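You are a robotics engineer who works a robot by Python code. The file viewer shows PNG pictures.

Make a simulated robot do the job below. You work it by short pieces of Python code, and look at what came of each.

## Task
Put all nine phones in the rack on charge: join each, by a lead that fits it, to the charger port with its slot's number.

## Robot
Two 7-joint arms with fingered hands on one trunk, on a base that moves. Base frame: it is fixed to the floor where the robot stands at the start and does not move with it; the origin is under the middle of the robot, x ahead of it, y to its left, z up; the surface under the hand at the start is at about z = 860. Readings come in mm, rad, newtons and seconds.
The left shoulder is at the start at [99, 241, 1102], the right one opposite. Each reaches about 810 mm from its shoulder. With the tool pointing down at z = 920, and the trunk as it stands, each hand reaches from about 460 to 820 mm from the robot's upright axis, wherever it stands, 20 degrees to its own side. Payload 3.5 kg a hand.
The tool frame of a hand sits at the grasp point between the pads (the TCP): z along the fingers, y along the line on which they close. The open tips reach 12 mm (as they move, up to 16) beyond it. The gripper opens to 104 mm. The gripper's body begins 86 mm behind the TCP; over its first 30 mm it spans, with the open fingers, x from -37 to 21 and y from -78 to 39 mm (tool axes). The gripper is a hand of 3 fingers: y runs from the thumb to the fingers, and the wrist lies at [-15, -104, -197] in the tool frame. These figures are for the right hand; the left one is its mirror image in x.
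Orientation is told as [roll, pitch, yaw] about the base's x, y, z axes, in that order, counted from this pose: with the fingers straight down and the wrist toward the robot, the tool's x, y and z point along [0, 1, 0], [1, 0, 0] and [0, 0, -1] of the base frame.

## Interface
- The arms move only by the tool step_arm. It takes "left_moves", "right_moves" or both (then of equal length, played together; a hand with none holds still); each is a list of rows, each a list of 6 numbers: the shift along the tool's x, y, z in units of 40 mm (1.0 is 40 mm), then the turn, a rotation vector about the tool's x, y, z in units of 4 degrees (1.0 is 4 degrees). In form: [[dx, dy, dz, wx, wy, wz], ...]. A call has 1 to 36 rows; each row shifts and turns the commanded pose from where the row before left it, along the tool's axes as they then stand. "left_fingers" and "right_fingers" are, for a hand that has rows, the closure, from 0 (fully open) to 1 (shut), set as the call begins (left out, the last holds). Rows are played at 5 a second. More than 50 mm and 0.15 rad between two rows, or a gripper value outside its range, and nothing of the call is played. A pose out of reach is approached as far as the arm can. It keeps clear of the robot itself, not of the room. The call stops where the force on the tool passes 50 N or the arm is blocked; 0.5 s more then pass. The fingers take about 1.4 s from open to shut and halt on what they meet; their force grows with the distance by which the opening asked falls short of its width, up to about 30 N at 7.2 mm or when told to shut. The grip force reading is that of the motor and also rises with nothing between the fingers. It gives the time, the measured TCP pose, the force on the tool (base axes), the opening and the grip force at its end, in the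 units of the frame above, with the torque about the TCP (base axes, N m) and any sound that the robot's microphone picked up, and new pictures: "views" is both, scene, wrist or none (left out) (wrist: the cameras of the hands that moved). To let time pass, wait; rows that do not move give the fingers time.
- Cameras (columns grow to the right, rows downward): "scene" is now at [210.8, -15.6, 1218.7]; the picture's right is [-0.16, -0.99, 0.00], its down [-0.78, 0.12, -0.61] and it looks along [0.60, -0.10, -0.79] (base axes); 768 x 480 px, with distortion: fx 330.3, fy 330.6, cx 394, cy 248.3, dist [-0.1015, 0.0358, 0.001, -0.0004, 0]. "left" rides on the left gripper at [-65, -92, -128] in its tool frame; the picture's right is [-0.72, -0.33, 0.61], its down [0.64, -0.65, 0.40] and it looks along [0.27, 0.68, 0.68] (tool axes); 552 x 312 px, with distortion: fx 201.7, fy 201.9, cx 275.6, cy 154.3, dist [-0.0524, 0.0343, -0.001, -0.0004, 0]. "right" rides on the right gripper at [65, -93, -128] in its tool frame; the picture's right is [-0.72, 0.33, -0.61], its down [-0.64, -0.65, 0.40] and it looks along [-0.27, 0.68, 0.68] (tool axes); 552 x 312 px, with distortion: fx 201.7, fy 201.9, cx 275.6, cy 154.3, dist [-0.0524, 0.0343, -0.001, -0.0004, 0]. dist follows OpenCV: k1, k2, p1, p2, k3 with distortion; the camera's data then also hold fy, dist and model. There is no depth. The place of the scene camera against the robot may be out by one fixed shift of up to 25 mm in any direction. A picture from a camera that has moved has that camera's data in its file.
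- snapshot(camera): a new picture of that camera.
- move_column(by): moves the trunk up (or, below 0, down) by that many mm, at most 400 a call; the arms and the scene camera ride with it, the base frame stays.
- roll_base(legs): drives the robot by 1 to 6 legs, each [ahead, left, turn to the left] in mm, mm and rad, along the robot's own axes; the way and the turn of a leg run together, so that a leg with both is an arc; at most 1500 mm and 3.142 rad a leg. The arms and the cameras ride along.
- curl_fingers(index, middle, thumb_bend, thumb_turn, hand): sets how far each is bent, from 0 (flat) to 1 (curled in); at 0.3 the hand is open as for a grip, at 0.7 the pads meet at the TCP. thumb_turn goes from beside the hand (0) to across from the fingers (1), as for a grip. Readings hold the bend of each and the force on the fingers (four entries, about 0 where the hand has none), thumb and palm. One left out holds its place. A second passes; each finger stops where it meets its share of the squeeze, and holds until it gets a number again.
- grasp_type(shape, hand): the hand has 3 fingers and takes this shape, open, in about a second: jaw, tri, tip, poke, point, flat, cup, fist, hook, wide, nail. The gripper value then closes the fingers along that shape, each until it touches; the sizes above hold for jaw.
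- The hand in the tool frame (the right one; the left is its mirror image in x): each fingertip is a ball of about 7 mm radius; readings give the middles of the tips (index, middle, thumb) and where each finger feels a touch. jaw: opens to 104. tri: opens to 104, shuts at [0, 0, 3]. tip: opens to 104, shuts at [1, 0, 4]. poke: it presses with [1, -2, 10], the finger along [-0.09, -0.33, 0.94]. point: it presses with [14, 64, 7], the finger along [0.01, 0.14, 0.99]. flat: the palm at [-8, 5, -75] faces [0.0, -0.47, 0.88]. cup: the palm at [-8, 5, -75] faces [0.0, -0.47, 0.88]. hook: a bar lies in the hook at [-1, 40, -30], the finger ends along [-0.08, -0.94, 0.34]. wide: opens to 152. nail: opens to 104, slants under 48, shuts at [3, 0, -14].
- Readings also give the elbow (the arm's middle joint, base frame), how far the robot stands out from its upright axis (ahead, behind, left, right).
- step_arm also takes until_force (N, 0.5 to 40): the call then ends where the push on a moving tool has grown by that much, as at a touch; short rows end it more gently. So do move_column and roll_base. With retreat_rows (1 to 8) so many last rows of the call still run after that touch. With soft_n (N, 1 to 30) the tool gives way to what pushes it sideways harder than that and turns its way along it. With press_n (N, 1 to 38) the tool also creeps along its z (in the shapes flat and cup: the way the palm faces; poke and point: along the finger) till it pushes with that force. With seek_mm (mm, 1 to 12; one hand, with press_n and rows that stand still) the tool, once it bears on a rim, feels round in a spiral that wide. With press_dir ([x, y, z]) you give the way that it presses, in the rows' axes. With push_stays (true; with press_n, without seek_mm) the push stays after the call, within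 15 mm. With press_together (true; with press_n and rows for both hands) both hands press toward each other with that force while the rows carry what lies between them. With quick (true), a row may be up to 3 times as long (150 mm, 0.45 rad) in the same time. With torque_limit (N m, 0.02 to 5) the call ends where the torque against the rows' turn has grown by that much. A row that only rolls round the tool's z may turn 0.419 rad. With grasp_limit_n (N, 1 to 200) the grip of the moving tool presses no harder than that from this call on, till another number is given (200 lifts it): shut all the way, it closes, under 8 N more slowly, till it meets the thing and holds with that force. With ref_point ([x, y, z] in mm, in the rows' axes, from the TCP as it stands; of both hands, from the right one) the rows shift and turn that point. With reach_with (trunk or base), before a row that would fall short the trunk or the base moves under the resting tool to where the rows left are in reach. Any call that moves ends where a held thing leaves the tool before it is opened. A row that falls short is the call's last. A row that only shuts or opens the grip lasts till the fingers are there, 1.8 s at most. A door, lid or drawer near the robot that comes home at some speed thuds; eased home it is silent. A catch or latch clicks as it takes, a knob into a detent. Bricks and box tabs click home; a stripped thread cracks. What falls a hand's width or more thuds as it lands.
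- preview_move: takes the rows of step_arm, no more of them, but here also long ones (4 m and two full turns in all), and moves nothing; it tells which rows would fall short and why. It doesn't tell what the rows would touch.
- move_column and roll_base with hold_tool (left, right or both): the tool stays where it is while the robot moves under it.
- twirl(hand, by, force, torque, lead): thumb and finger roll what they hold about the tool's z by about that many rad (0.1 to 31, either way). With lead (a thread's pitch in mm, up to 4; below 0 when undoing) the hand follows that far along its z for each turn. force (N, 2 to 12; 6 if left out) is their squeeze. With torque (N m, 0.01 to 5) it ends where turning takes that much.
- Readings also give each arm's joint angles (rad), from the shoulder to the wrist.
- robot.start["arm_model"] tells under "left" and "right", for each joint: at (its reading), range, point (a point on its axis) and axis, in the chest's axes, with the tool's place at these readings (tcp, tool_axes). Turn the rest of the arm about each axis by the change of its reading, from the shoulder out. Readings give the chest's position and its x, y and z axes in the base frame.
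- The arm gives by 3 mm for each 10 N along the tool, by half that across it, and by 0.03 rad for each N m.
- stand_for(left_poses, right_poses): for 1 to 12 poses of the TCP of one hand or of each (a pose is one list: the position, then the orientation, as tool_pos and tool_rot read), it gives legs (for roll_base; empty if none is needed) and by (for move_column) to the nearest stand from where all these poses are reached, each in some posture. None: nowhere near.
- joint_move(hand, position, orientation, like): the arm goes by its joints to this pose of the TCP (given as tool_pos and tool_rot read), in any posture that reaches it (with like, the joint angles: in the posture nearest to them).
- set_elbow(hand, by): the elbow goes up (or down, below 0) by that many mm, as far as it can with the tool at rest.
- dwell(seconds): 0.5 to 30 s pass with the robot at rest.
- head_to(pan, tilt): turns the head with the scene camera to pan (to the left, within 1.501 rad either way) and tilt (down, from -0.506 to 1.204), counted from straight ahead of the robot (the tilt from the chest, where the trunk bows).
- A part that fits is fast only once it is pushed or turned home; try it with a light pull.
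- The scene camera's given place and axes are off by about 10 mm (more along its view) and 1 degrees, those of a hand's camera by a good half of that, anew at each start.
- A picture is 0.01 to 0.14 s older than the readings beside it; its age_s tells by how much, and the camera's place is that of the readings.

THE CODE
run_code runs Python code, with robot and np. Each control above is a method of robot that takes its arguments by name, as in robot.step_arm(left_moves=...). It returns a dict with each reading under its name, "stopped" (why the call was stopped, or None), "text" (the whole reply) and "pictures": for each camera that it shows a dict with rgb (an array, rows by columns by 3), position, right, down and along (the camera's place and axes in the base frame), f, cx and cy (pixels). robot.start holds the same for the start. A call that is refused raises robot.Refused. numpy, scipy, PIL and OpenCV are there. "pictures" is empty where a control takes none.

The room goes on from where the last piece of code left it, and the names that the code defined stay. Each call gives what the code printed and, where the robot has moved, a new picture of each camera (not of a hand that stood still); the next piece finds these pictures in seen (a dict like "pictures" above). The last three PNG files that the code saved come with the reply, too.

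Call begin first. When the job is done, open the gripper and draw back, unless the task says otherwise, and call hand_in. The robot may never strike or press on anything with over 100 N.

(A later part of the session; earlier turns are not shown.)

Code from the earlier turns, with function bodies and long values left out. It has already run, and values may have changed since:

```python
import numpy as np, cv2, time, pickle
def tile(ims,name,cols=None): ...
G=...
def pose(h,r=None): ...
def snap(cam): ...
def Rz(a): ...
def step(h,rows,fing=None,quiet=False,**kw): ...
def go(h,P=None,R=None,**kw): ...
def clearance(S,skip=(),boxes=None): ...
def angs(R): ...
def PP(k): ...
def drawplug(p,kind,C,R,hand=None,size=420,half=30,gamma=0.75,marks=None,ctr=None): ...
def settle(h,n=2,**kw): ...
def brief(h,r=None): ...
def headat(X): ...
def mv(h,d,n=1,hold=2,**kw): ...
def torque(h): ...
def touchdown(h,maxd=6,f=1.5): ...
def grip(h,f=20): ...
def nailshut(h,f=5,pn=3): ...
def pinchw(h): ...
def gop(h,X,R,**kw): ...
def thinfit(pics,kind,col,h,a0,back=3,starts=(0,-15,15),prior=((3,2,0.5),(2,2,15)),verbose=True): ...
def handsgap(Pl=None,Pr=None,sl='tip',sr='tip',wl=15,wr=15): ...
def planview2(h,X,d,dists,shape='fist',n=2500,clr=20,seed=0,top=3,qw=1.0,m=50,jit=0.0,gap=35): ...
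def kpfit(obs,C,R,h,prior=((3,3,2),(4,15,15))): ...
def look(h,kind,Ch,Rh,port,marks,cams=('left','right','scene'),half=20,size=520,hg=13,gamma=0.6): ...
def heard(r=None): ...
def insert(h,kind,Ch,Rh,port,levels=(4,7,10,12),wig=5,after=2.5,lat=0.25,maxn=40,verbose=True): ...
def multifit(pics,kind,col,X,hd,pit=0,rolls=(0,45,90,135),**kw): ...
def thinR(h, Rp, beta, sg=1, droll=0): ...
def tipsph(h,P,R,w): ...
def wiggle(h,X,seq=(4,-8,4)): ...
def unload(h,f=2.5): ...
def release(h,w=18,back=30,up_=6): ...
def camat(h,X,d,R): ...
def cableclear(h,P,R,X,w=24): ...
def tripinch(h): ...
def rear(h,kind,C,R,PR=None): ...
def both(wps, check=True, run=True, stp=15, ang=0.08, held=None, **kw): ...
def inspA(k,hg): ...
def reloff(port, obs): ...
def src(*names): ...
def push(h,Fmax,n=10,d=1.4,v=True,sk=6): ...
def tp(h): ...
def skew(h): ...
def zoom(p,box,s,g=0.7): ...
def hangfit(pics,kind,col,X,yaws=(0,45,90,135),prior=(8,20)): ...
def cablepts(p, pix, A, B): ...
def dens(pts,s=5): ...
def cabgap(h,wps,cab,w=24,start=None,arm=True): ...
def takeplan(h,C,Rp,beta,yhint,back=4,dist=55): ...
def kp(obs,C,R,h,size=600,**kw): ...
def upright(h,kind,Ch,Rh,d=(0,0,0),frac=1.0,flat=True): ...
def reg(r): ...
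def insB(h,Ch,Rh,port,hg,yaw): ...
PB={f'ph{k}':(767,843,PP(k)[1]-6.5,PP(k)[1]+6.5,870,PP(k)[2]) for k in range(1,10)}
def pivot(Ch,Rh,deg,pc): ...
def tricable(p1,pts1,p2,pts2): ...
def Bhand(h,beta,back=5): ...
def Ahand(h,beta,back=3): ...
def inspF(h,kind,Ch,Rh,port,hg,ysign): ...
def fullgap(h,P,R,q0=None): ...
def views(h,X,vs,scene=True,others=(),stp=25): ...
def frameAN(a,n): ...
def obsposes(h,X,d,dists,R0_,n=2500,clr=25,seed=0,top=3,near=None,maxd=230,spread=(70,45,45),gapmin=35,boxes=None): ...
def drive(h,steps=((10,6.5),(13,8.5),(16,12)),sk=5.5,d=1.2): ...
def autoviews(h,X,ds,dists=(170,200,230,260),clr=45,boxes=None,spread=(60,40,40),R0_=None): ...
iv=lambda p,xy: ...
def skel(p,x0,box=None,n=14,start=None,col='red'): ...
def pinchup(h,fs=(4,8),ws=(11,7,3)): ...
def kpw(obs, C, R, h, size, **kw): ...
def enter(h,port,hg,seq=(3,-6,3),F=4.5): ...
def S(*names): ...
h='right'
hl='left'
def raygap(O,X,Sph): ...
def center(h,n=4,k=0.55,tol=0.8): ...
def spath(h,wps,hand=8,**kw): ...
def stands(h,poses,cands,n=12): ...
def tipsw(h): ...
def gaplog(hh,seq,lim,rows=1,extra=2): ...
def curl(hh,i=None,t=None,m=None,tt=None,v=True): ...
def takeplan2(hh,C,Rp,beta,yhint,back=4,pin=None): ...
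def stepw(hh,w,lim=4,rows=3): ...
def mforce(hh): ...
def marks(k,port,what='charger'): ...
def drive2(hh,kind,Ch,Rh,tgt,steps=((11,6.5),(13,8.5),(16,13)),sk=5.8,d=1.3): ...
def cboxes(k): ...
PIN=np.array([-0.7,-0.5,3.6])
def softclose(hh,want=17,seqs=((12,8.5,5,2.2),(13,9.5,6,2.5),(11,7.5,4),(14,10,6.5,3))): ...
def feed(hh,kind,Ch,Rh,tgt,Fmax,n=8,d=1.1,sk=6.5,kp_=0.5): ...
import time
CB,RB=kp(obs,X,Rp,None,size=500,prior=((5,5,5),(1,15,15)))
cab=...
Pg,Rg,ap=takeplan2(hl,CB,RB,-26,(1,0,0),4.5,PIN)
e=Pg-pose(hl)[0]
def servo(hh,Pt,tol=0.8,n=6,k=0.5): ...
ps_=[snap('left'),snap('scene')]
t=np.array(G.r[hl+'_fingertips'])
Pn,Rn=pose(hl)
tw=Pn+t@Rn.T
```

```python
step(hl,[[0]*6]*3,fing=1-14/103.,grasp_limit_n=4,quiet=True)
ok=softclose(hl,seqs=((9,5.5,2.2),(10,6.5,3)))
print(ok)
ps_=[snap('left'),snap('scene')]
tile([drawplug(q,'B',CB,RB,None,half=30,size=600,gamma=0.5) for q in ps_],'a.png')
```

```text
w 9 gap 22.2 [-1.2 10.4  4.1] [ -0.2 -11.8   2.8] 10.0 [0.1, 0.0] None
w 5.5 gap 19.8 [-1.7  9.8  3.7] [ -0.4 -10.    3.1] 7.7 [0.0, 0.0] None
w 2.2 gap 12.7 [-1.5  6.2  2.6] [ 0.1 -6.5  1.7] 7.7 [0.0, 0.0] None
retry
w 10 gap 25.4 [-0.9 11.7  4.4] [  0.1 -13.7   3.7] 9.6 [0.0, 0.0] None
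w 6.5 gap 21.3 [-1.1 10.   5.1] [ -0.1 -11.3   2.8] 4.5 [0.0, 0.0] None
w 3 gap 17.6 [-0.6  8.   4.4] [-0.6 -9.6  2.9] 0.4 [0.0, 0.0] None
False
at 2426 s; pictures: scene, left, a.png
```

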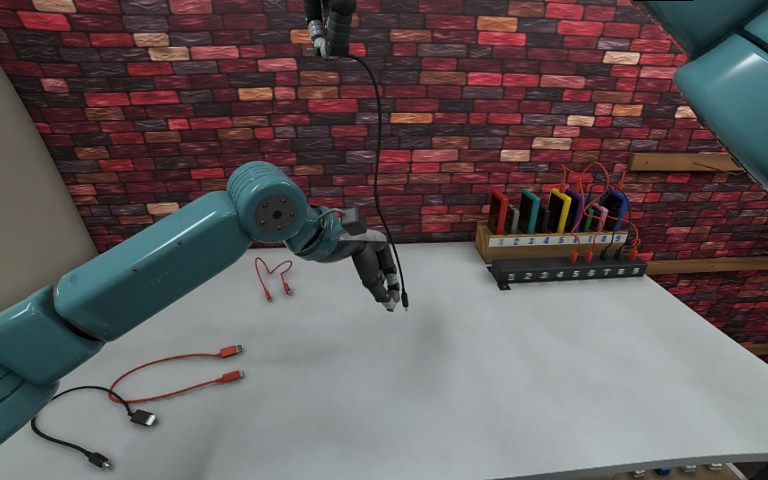

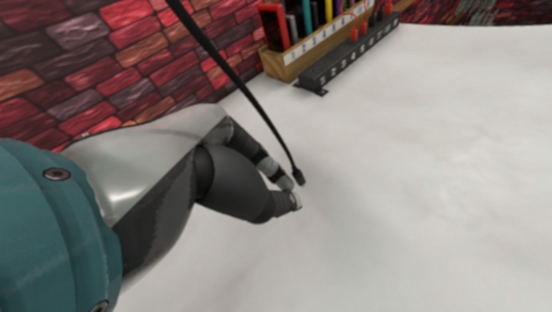

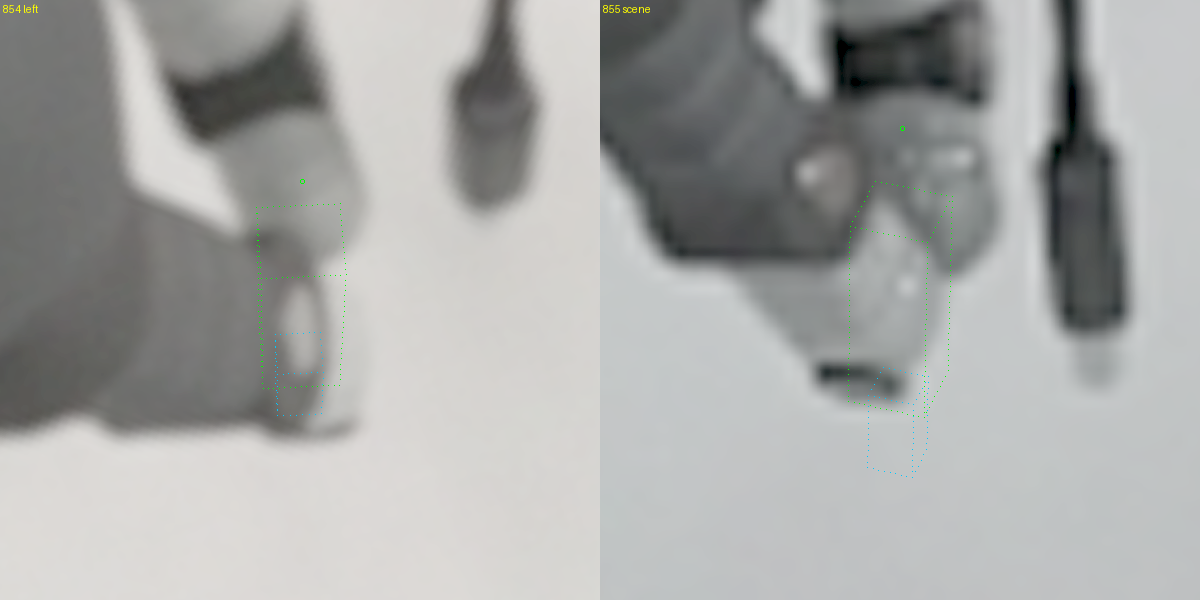

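```python
step(hl,[[0]*6]*2,fing=1-22/103.,quiet=True)
go(hl,Pg-ap*20,Rg,stp=5); reg(robot.dwell(seconds=10))
ps_=[snap('left'),snap('scene')]; time.sleep(0.5); reg(robot.dwell(seconds=0.5)); ps_+=[snap('left')]
tile([drawplug(q,'B',CB,RB,None,half=30,size=600,gamma=0.5) for q in ps_],'a.png'); tp(h)
```

```text
t2433 l P[491.5 144.8 980.3] F[-0.3 -0.7  0.3] w18.6 ff(0.0, 0.1, 0.1) err 1.2 mm 0.3 deg
right nail [0.74, 1.0, 0.5, 1.0] [[2.5, 12.1, -13.9], [-7.9, -2.4, -57.8], [2.6, -15.6, -14.6]] 10.7 [6.5, 6.7] [[1.8, 6.4, -12.6], None, [2.9, -9.6, -14.6]]
at 2444 s; pictures: scene, left, a.png
```

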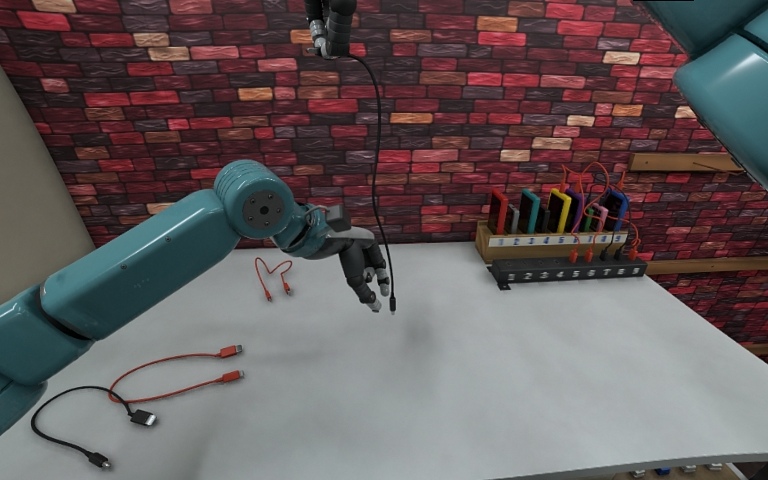

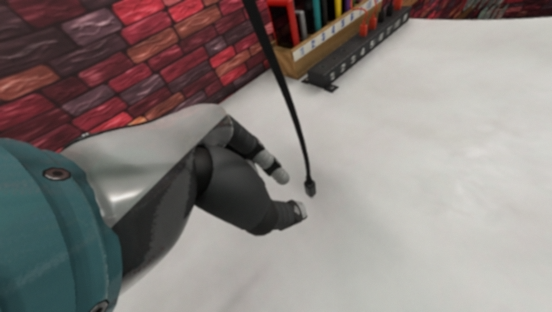

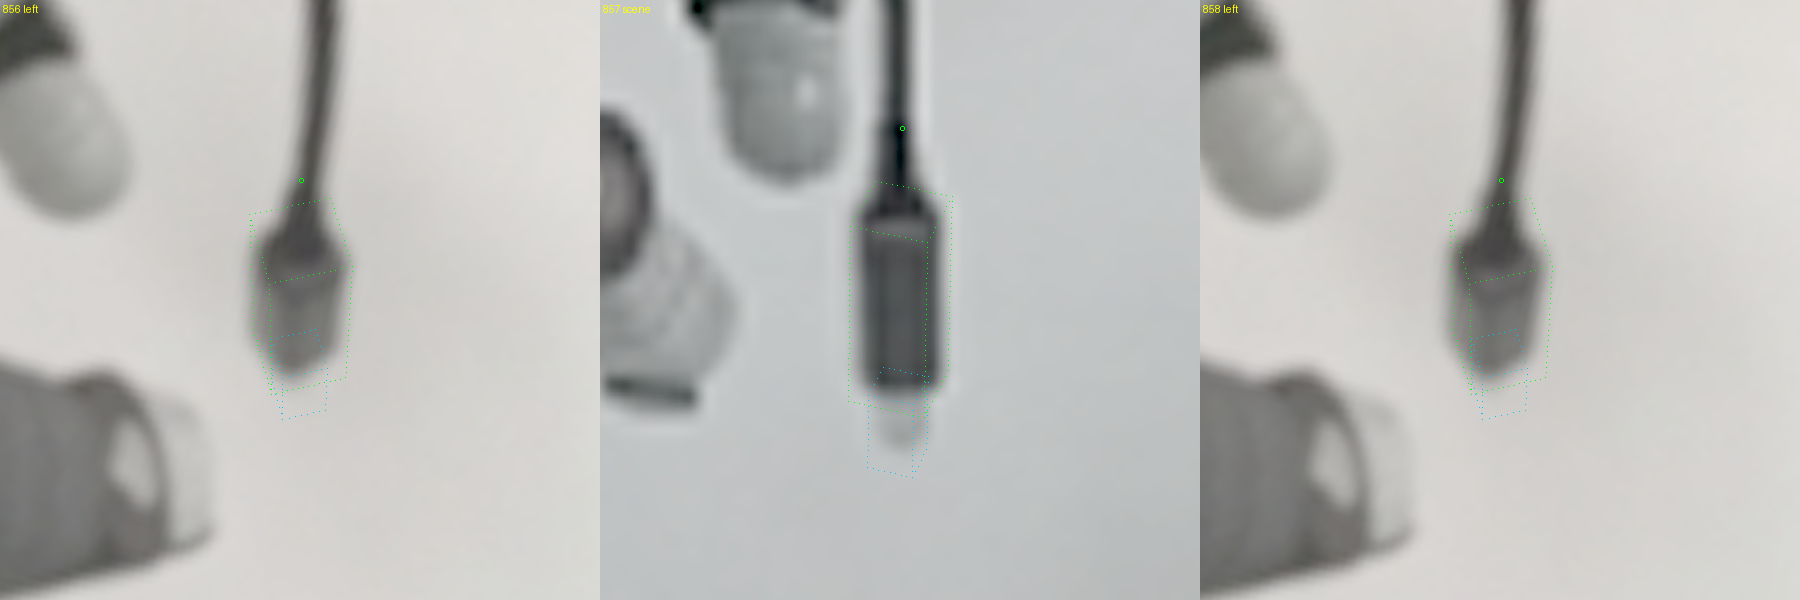

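```python
a,b,c=ps_
print(np.degrees(np.arctan2(*(a['position']-CB)[[1,0]])),np.degrees(np.arctan2(*(b['position']-CB)[[1,0]])))
Rp=frameAN(RB[:,0],Rz(-5)@[1.,0,0])
obs=[(a,(299,252),(-11,0,0)),(a,(309,185),(-22,0,0)),(a,(294,338),(11,0,0)),(b,(900,438),(20,0,0)),(b,(898,215),(-11,0,0)),(b,(897,125),(-22,0,0))]
CB,RB=kp(obs,CB,Rp,None,size=600,prior=((3,3,3),(1,8,8)))
Pg,Rg,ap=takeplan2(hl,CB,RB,-24,(1,0,0),4.5,PIN); print(Pg,angs(Rg),ap)
print(cabgap(hl,[(Pg-ap*20,Rg),(Pg,Rg)],cab[1:,:3]))
spath(hl,[(Pg-ap*20,Rg)],stp=6); settle(hl,3)
ps_=[snap('left'),snap('scene')]
tile([drawplug(q,'B',CB,RB,None,half=25,size=600,gamma=0.5) for q in ps_],'a.png')
```

```text
143.6920742280298 176.03918924413506
kp change [-0.4  0.1  0.3 -0.  -5.4 -1.1] rms 0.22 C [482.  125.8 973. ] a [0.083, -0.013, -0.996]
[482.04 127.93 980.54] [ -7.19 -24.26  -5.28] [ 0.1 -1.   0. ]
[(28.9, 7), (10.3, 7)]
t2445 l P[480.9 146.1 980.7] F[-0.7 -0.5  0.3] w18.6 ff(0.0, 0.1, 0.0) err 1.9 mm 0.4 deg
at 2445 s; pictures: scene, left, a.png
```

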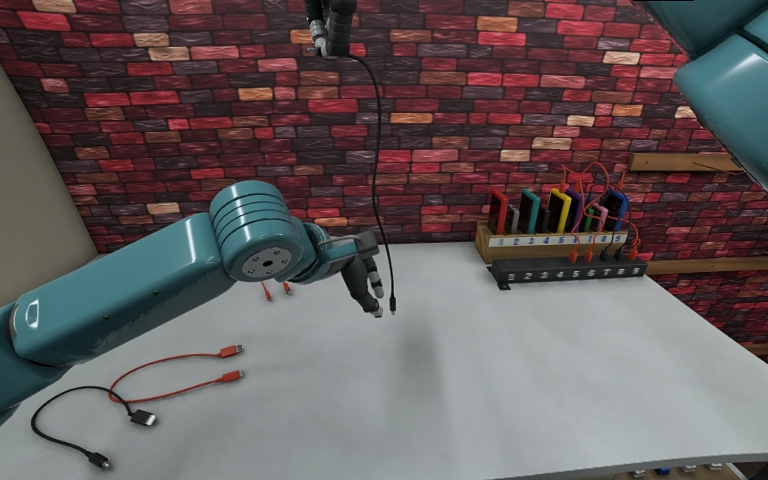

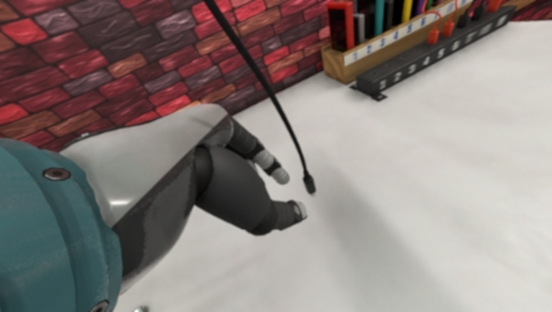

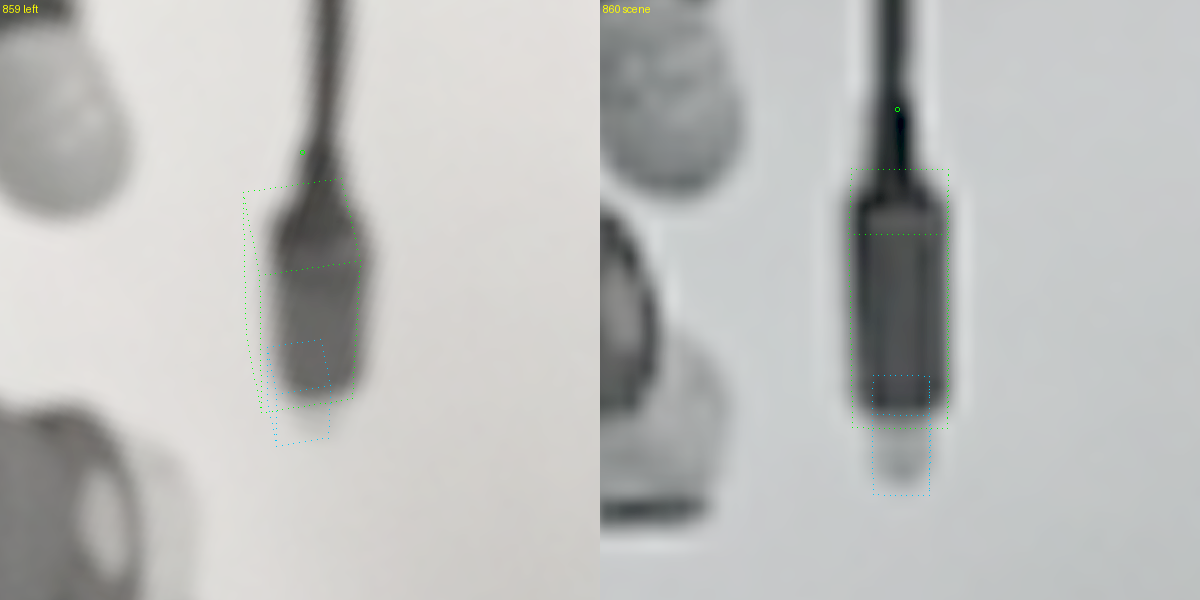

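```python
Pt=Pg+ap*1.5+[0,0,0.3]
go(hl,Pt,Rg,stp=4); settle(hl,3); servo(hl,Pt)
step(hl,[[0]*6]*3,fing=1-13/103.,grasp_limit_n=4,quiet=True)
def pinchlook(hh,kind,C,R,cams,half=22,size=600,gamma=0.5,hand=None):
    ps=[snap(c) for c in cams]; t=np.array(G.r[hh+'_fingertips']); Pn,Rn=pose(hh); tw=Pn+t@Rn.T; print(t[[0,2]])
    tile([drawplug(q,kind,C,R,hand,half=half,size=size,gamma=gamma,marks=[tw[0],tw[2],Pn+Rn@PIN]) for q in ps],'a.png'); return ps
ps_=pinchlook(hl,'B',CB,RB,('left','scene'))
```

```text
t2447 l P[482.9 128.7 981.4] F[-0.1 -0.3 -0.5] w18.6 ff(0.1, 0.0, 0.0) err 2.4 mm 0.3 deg
servo 1 [-0.3 -0.  -0.6]
[[ -0.8  14.    4.4]
 [ -0.5 -14.3   3. ]]
at 2452 s; pictures: scene, left, a.png
```

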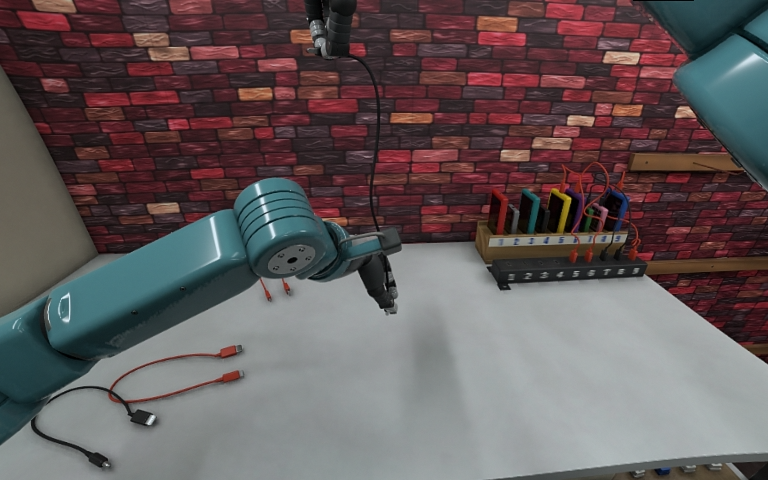

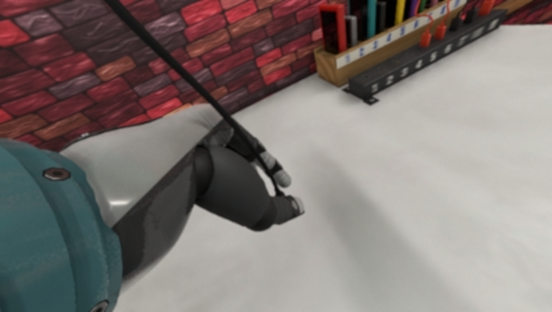

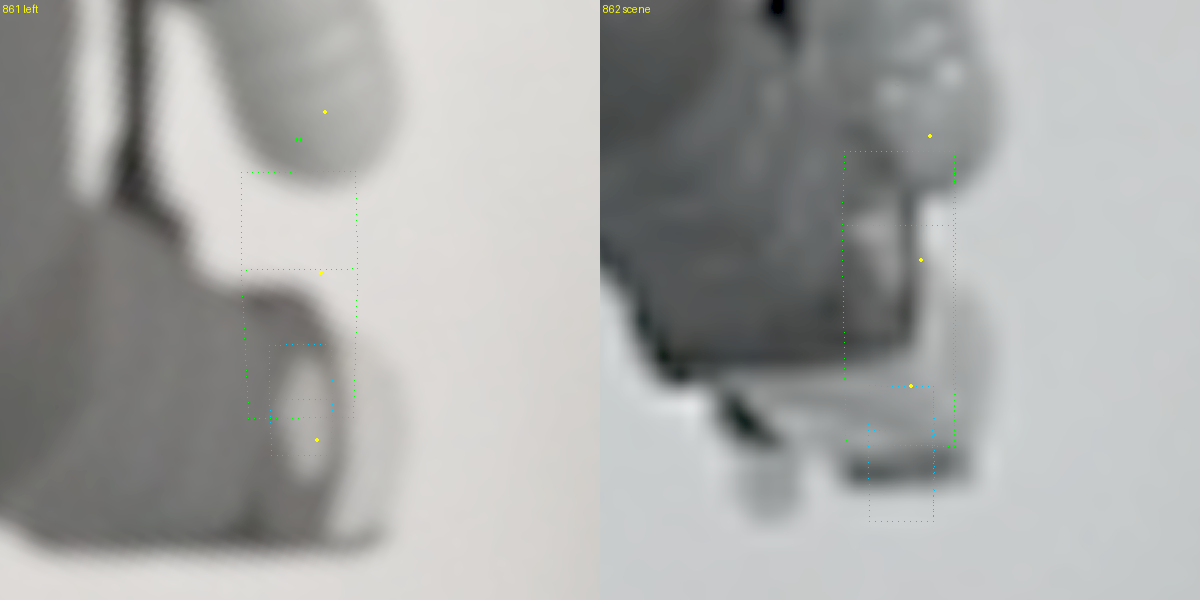

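```python
ims=[]
for i in range(4):
    reg(robot.dwell(seconds=0.6)); q=snap('left'); ims.append(drawplug(q,'B',CB,RB,None,half=35,size=400,gamma=0.5))
tile(ims,'a.png')
q=snap('scene'); r=snap('right')
tile([zoom(q,(280,150,460,330),4),zoom(r,(100,170,300,312),4)],'b.png')
```

```text
at 2454 s; pictures: scene, a.png, b.png
```

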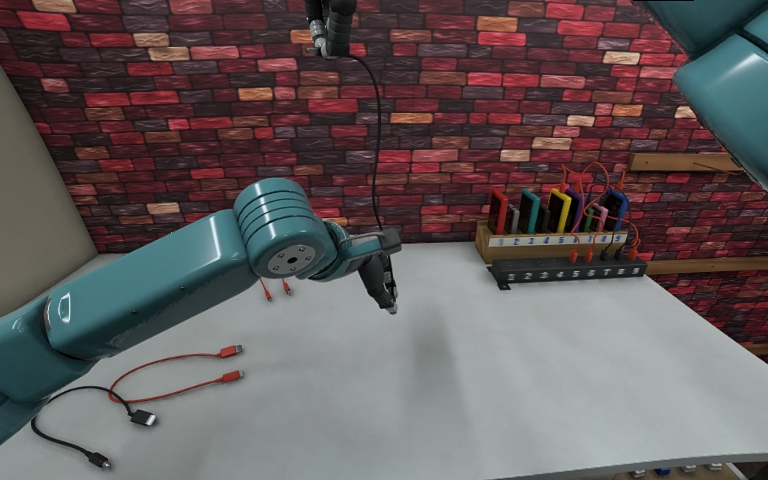

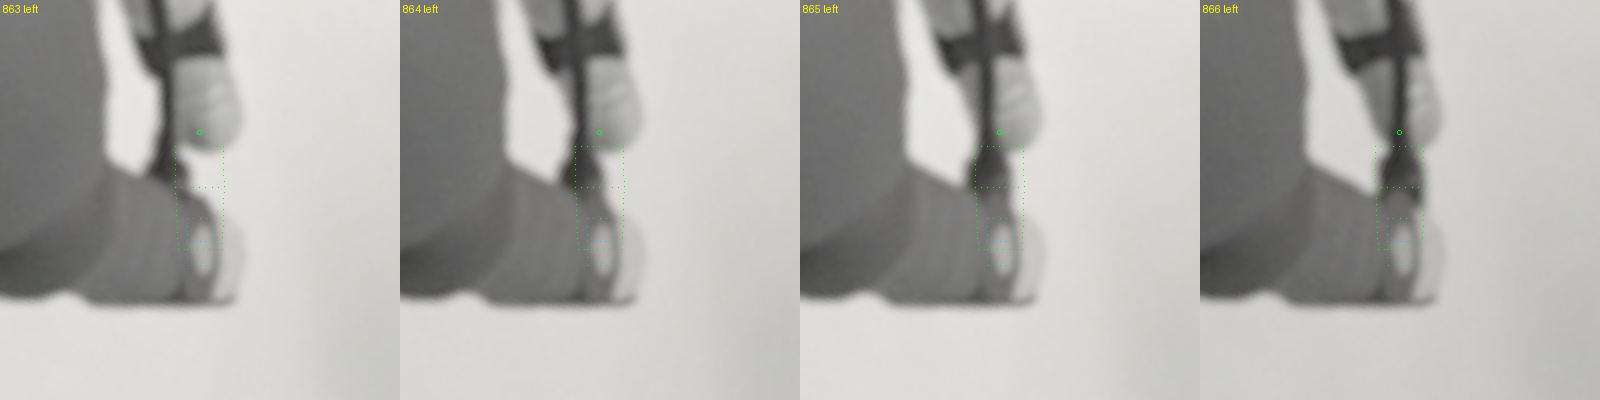

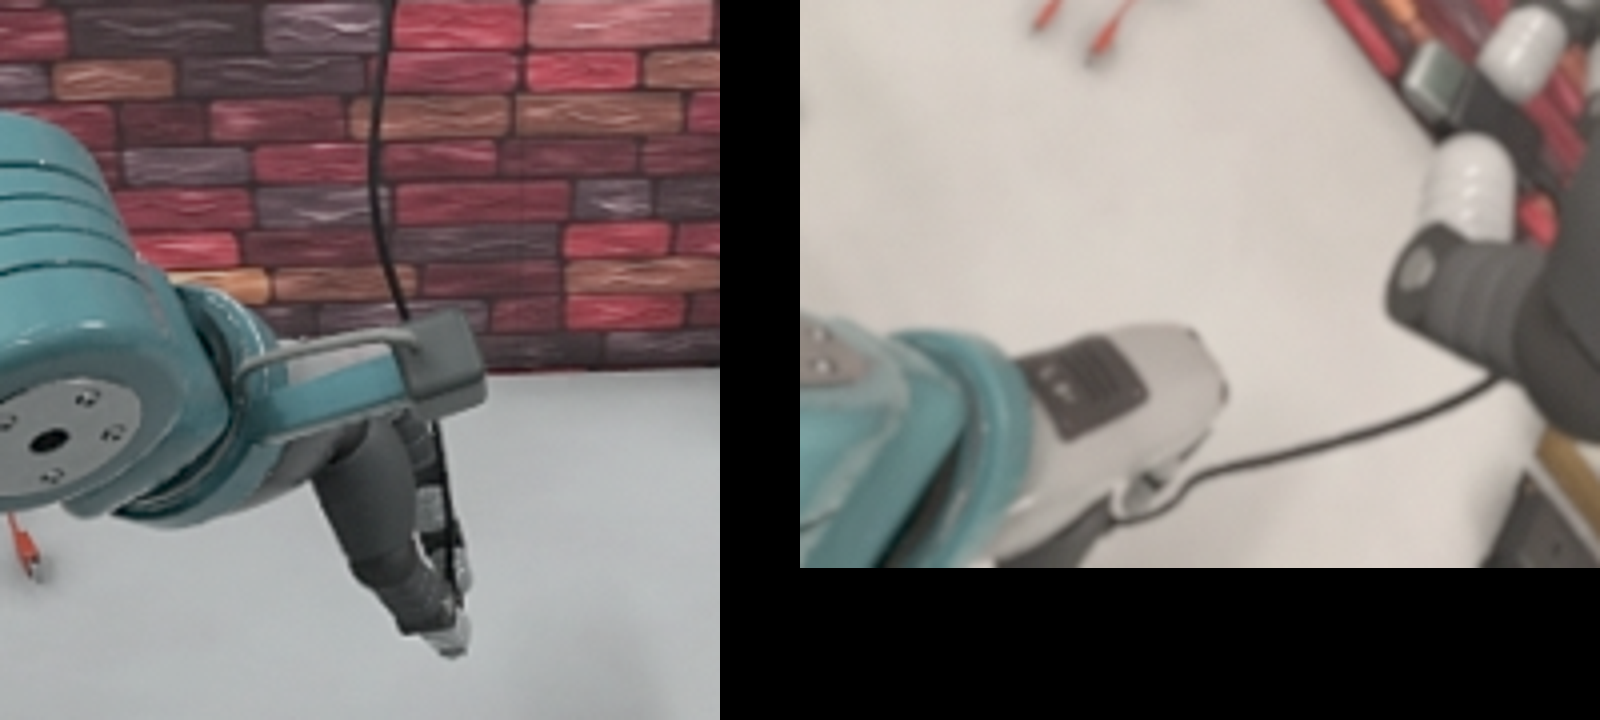

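```python
reg(robot.dwell(seconds=9))
ps_=pinchlook(hl,'B',CB,RB,('left','scene','right'))
```

```text
[[ -0.8  14.    4.4]
 [ -0.5 -14.3   3. ]]
at 2464 s; pictures: scene, a.png
```

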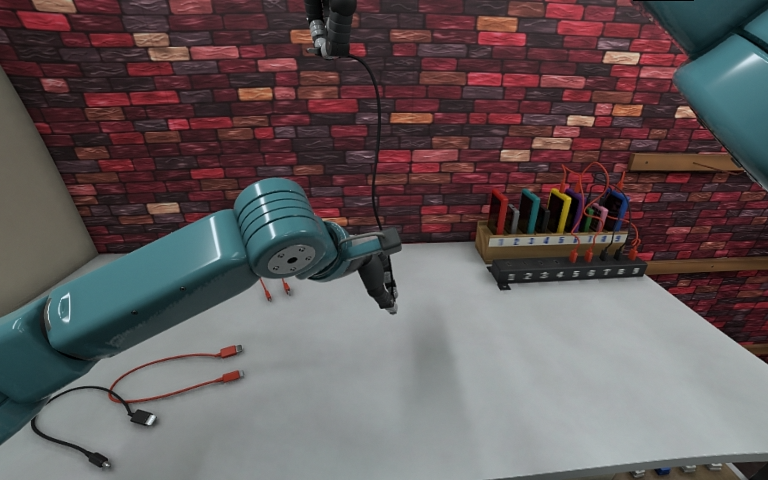

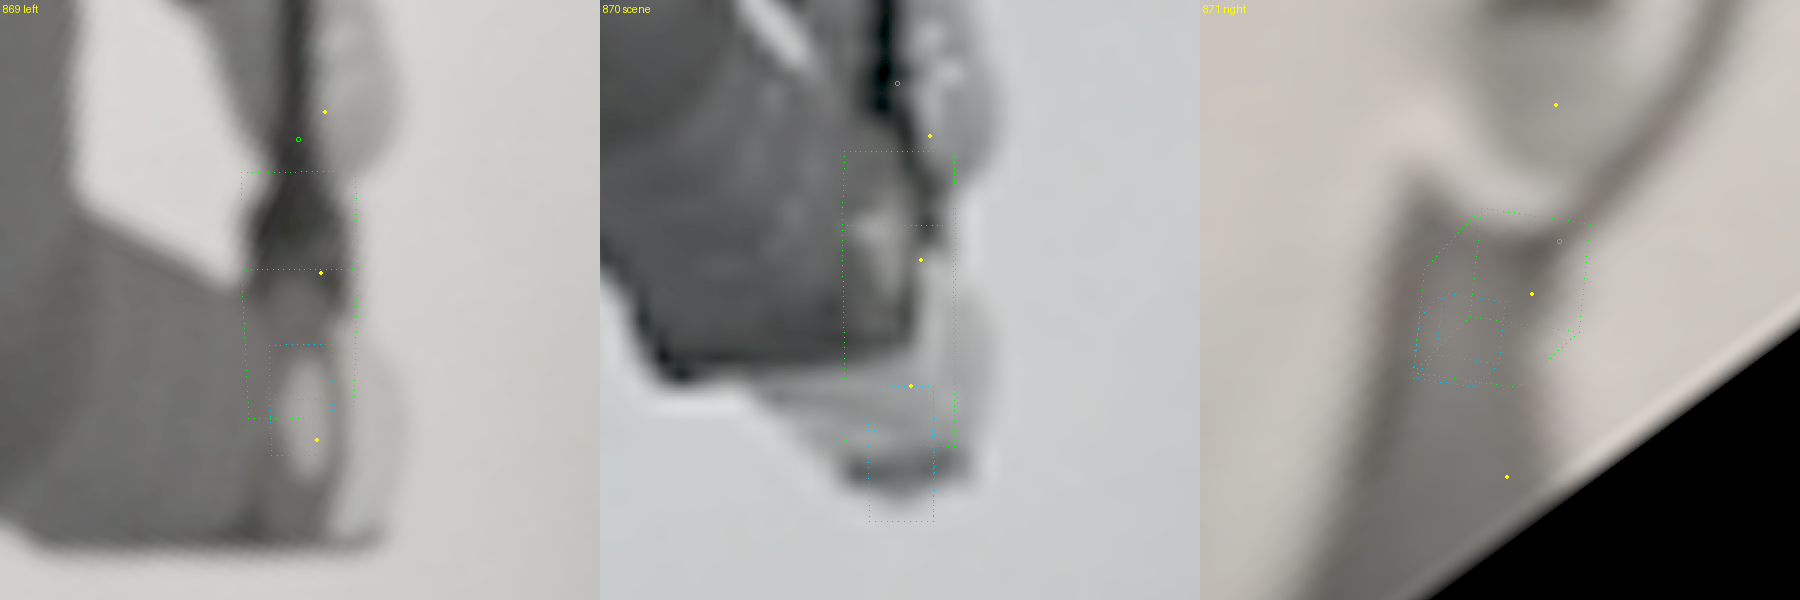

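```python
Pt=pose(hl)[0]-ap*1.5; servo(hl,Pt,tol=0.5,k=0.45)
reg(robot.dwell(seconds=2))
ps_=pinchlook(hl,'B',CB,RB,('left','scene'))
```

```text
servo 2 [-0.1  0.3  0.3]
[[ -0.8  14.    4.4]
 [ -0.5 -14.3   3. ]]
at 2468 s; pictures: scene, a.png
```

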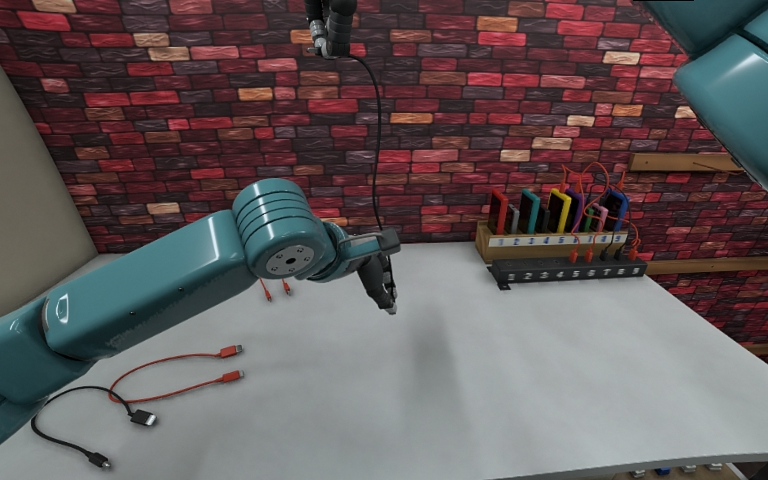

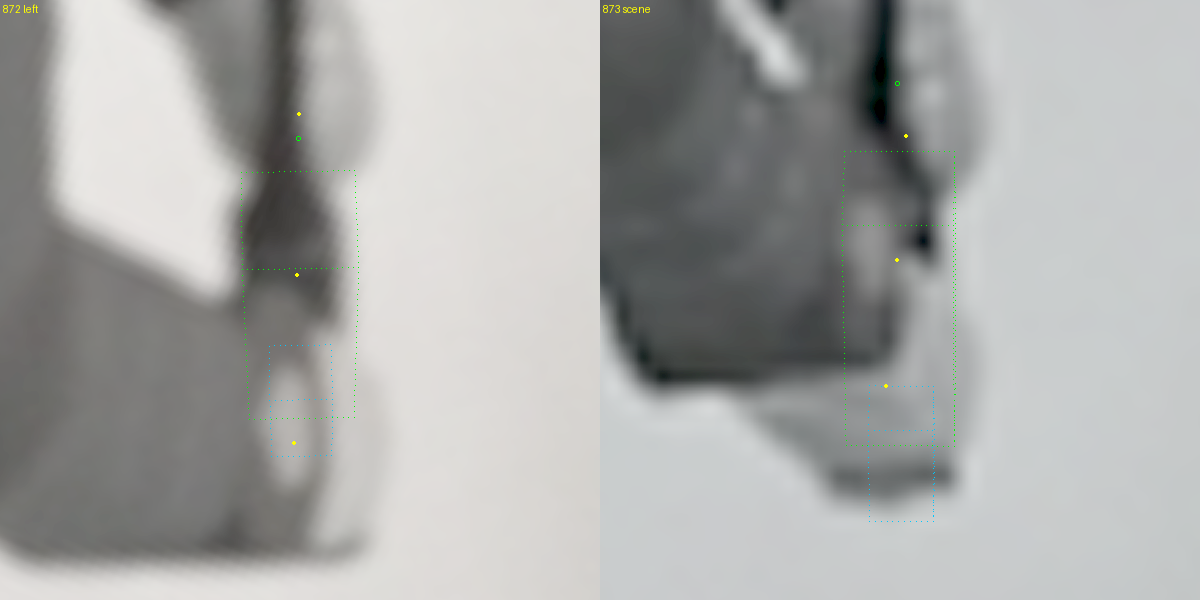

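```python
for w in (9.5,6.2):
    stepw(hl,w)
ps_=pinchlook(hl,'B',CB,RB,('left','scene'))
```

```text
w 9.5 gap 25.0 [-1.  12.4  3.6] [ -0.1 -12.6   3.5] 11.0 [0.1, 0.0] None
w 6.2 gap 21.4 [-0.3 10.7  4.1] [ -0.3 -10.7   3.1] 7.8 [0.0, 0.0] None
[[ -0.3  10.7   4.1]
 [ -0.3 -10.7   3.1]]
at 2472 s; pictures: scene, left, a.png
```

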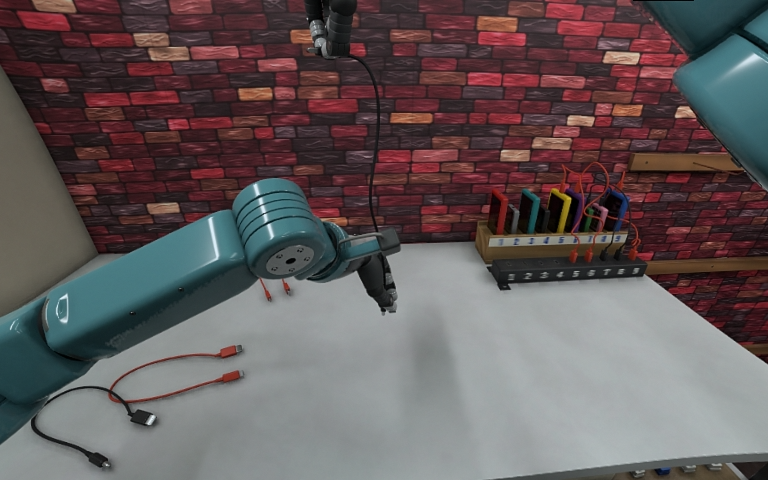

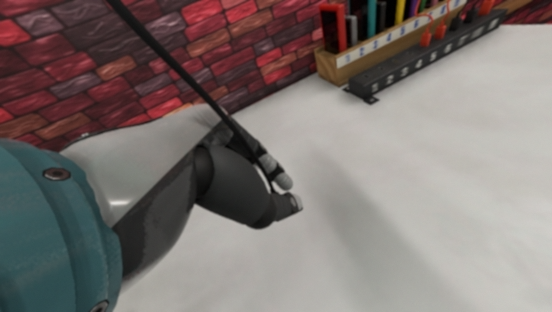

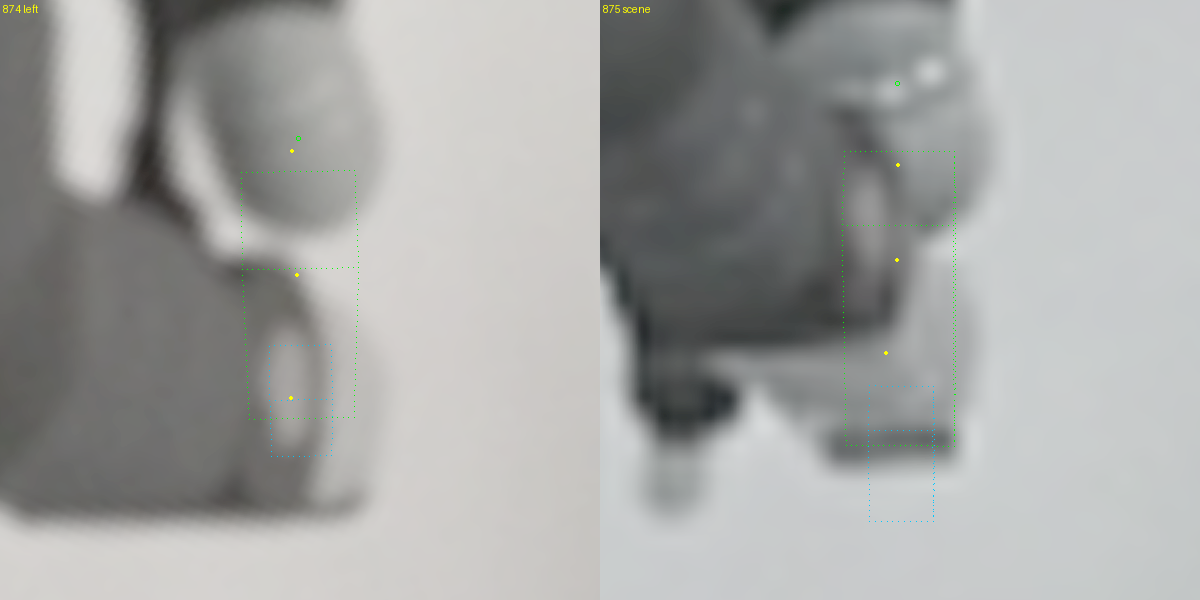

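```python
step(hl,[[0]*6]*2,fing=1-15/103.,quiet=True); reg(robot.dwell(seconds=14))
ims=[]
for i in range(3):
    reg(robot.dwell(seconds=0.5)); q=snap('left'); t=np.array(G.r[hl+'_fingertips']); Pn,Rn=pose(hl); tw=Pn+t@Rn.T
    ims.append(drawplug(q,'B',CB,RB,None,half=20,size=480,gamma=0.5,marks=[tw[0],tw[2],Pn+Rn@PIN]))
ims.append(drawplug(snap('right'),'B',CB,RB,None,half=20,size=480,gamma=0.5,marks=[tw[0],tw[2],Pn+Rn@PIN]))
tile(ims,'a.png'); print(t)
```

```text
[[ -0.4  14.3   4.8]
 [  9.1  -4.5 -47.3]
 [ -0.4 -15.1   2.8]]
at 2492 s; pictures: scene, left, a.png
```

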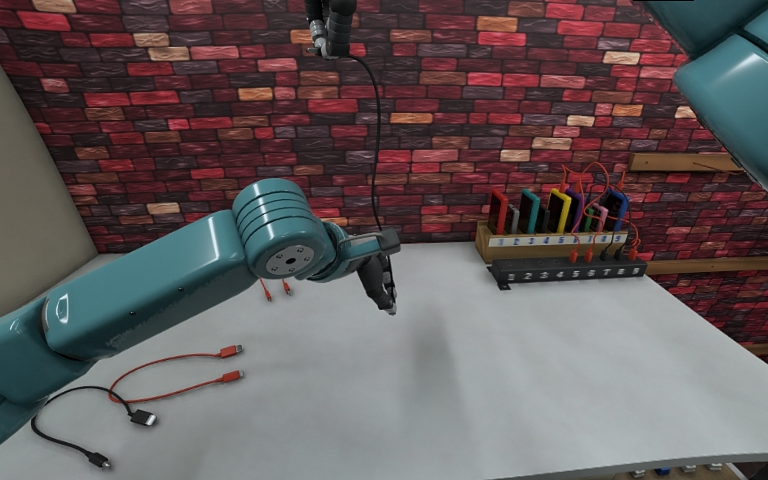

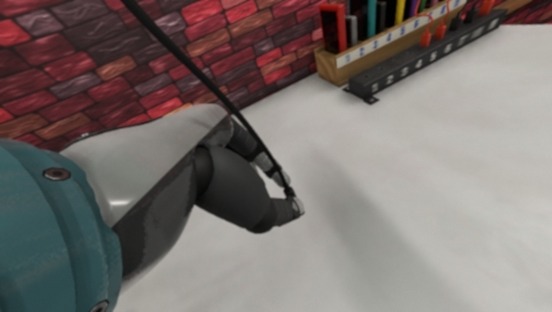

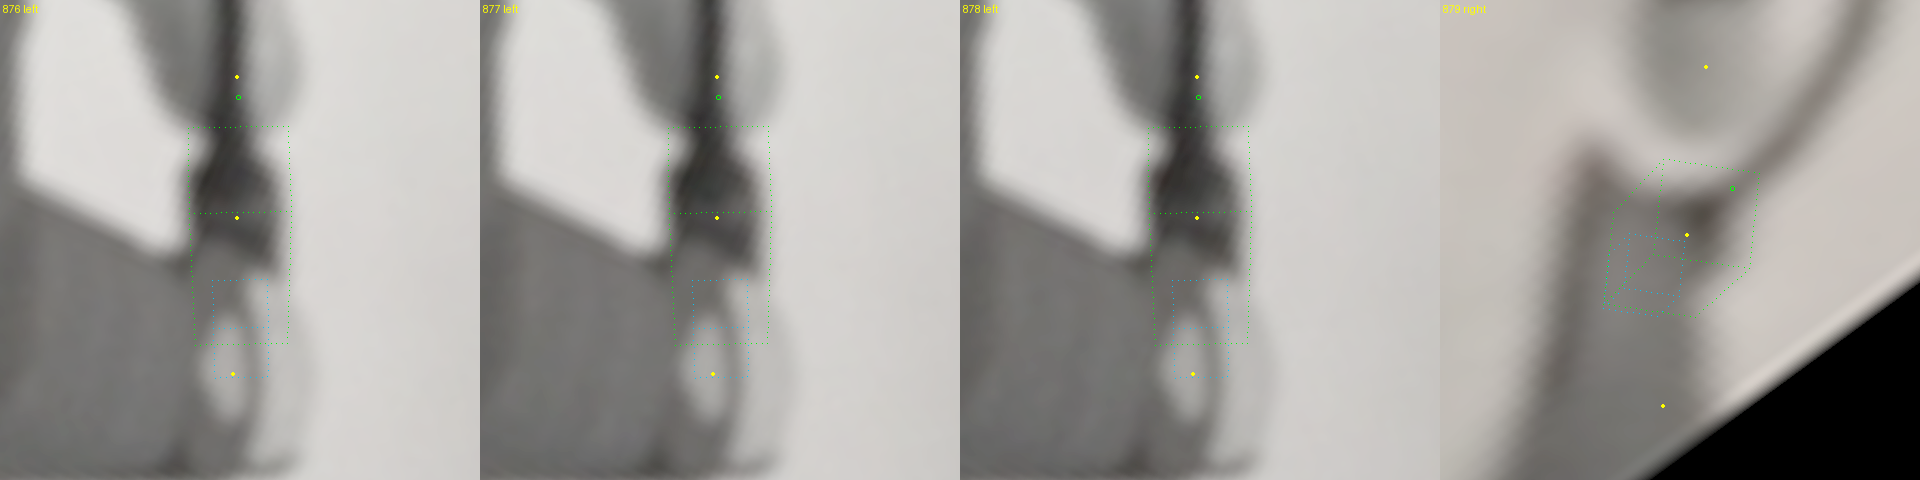

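```python
P,R=pose(hl); mv(hl,-R[:,1]*1.3,hold=3); print(pose(hl)[0]-P)
reg(robot.dwell(seconds=3))
ps0=[snap('left')]; Pn,Rn=pose(hl); im0=drawplug(ps0[0],'B',CB,RB,None,half=22,size=600,gamma=0.5,marks=[Pn+Rn@PIN]); im0.save('b.png')
stepw(hl,0,4,rows=6)
ps_=pinchlook(hl,'B',CB,RB,('left','scene'))
```

```text
[-1.29  0.89  0.  ]
w 0 gap 6.6 [-1.8  0.5  3.2] [ 1.4 -6.1  2.5] 0.3 [0.0, 0.1] None
[[-1.8  0.5  3.2]
 [ 1.4 -6.1  2.5]]
at 2500 s; pictures: scene, left, b.png, a.png
```

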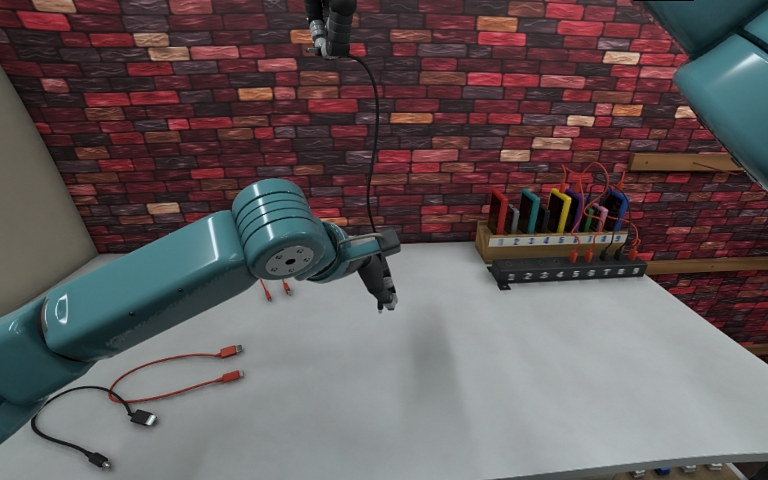

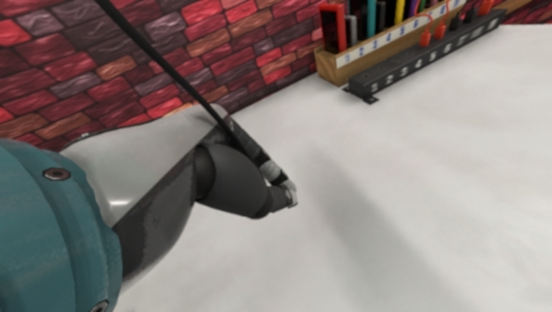

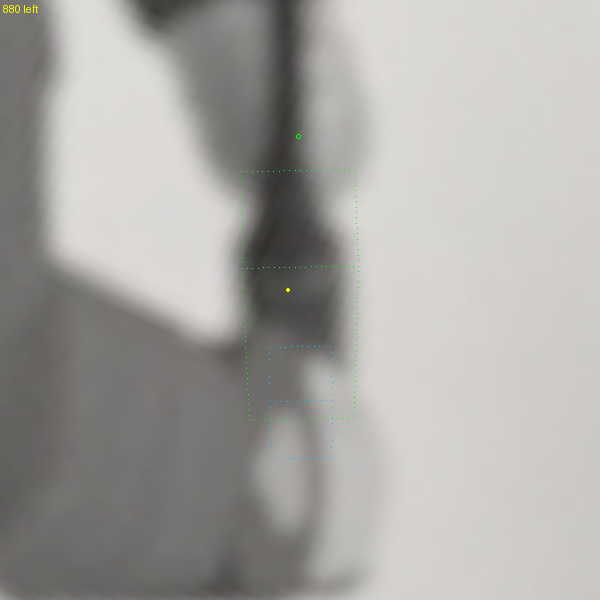

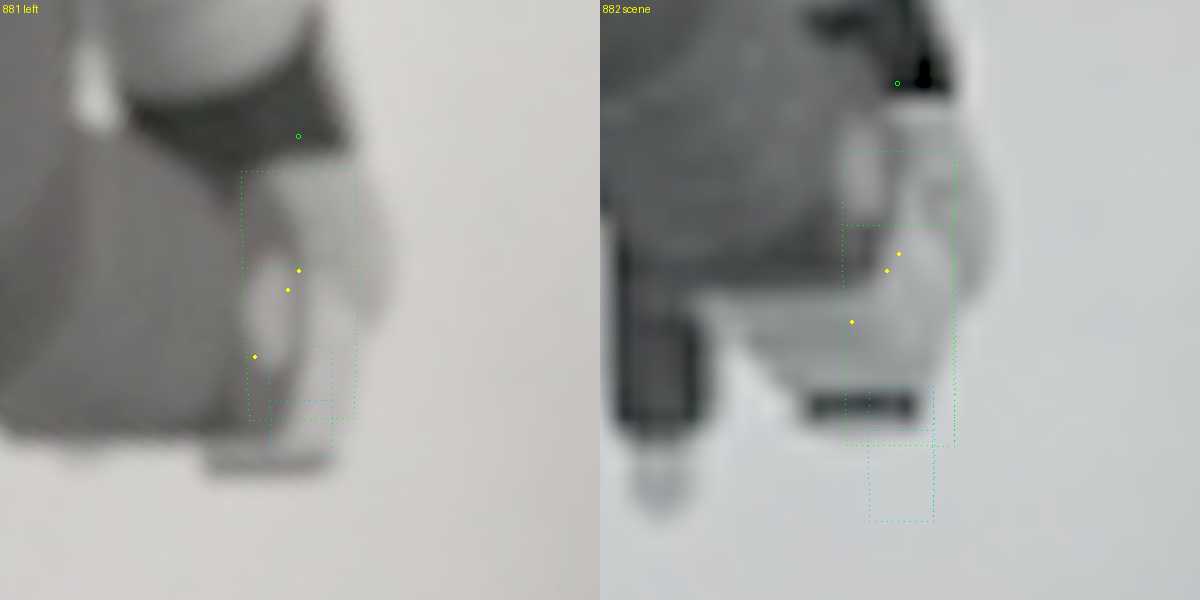

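```python
step(hl,[[0]*6]*2,fing=1-22/103.,quiet=True)
go(hl,Pg-ap*25,Rg,stp=5,quiet=True); reg(robot.dwell(seconds=8))
Pl,Rl=pose(hl); Pr,Rr_=pose(h)
both([((Pl+[0,0,-84],Rl),(Pr+[0,0,-84],Rr_))],stp=8)
headat((480,130,940)); reg(robot.dwell(seconds=5))
CB=CB+pose(h)[0]-Pr
ps_=[snap('left'),snap('scene')]; print(CB)
tile([drawplug(q,'B',CB,RB,None,half=35,size=600,gamma=0.5) for q in ps_],'a.png')
```

```text
{'gap': 123.5, 'len': 298, 'err': 0, 'clr': (38.4, 'table', 28, 'left')}
t2517 l P[480.5 150.8 896.1] F[-0.3  0.2 -0.2] w21.8 ff(0.0, 0.1, 0.1) err 2.3
t2517 r P[ 476.9  190.2 1191.9] F[ 0.1 -0.2 -1.2] w10.9 ff(8.0, 0.0, 8.1) err 1.6
[480.31 125.83 888.54]
at 2524 s; pictures: scene, right, left, a.png
```

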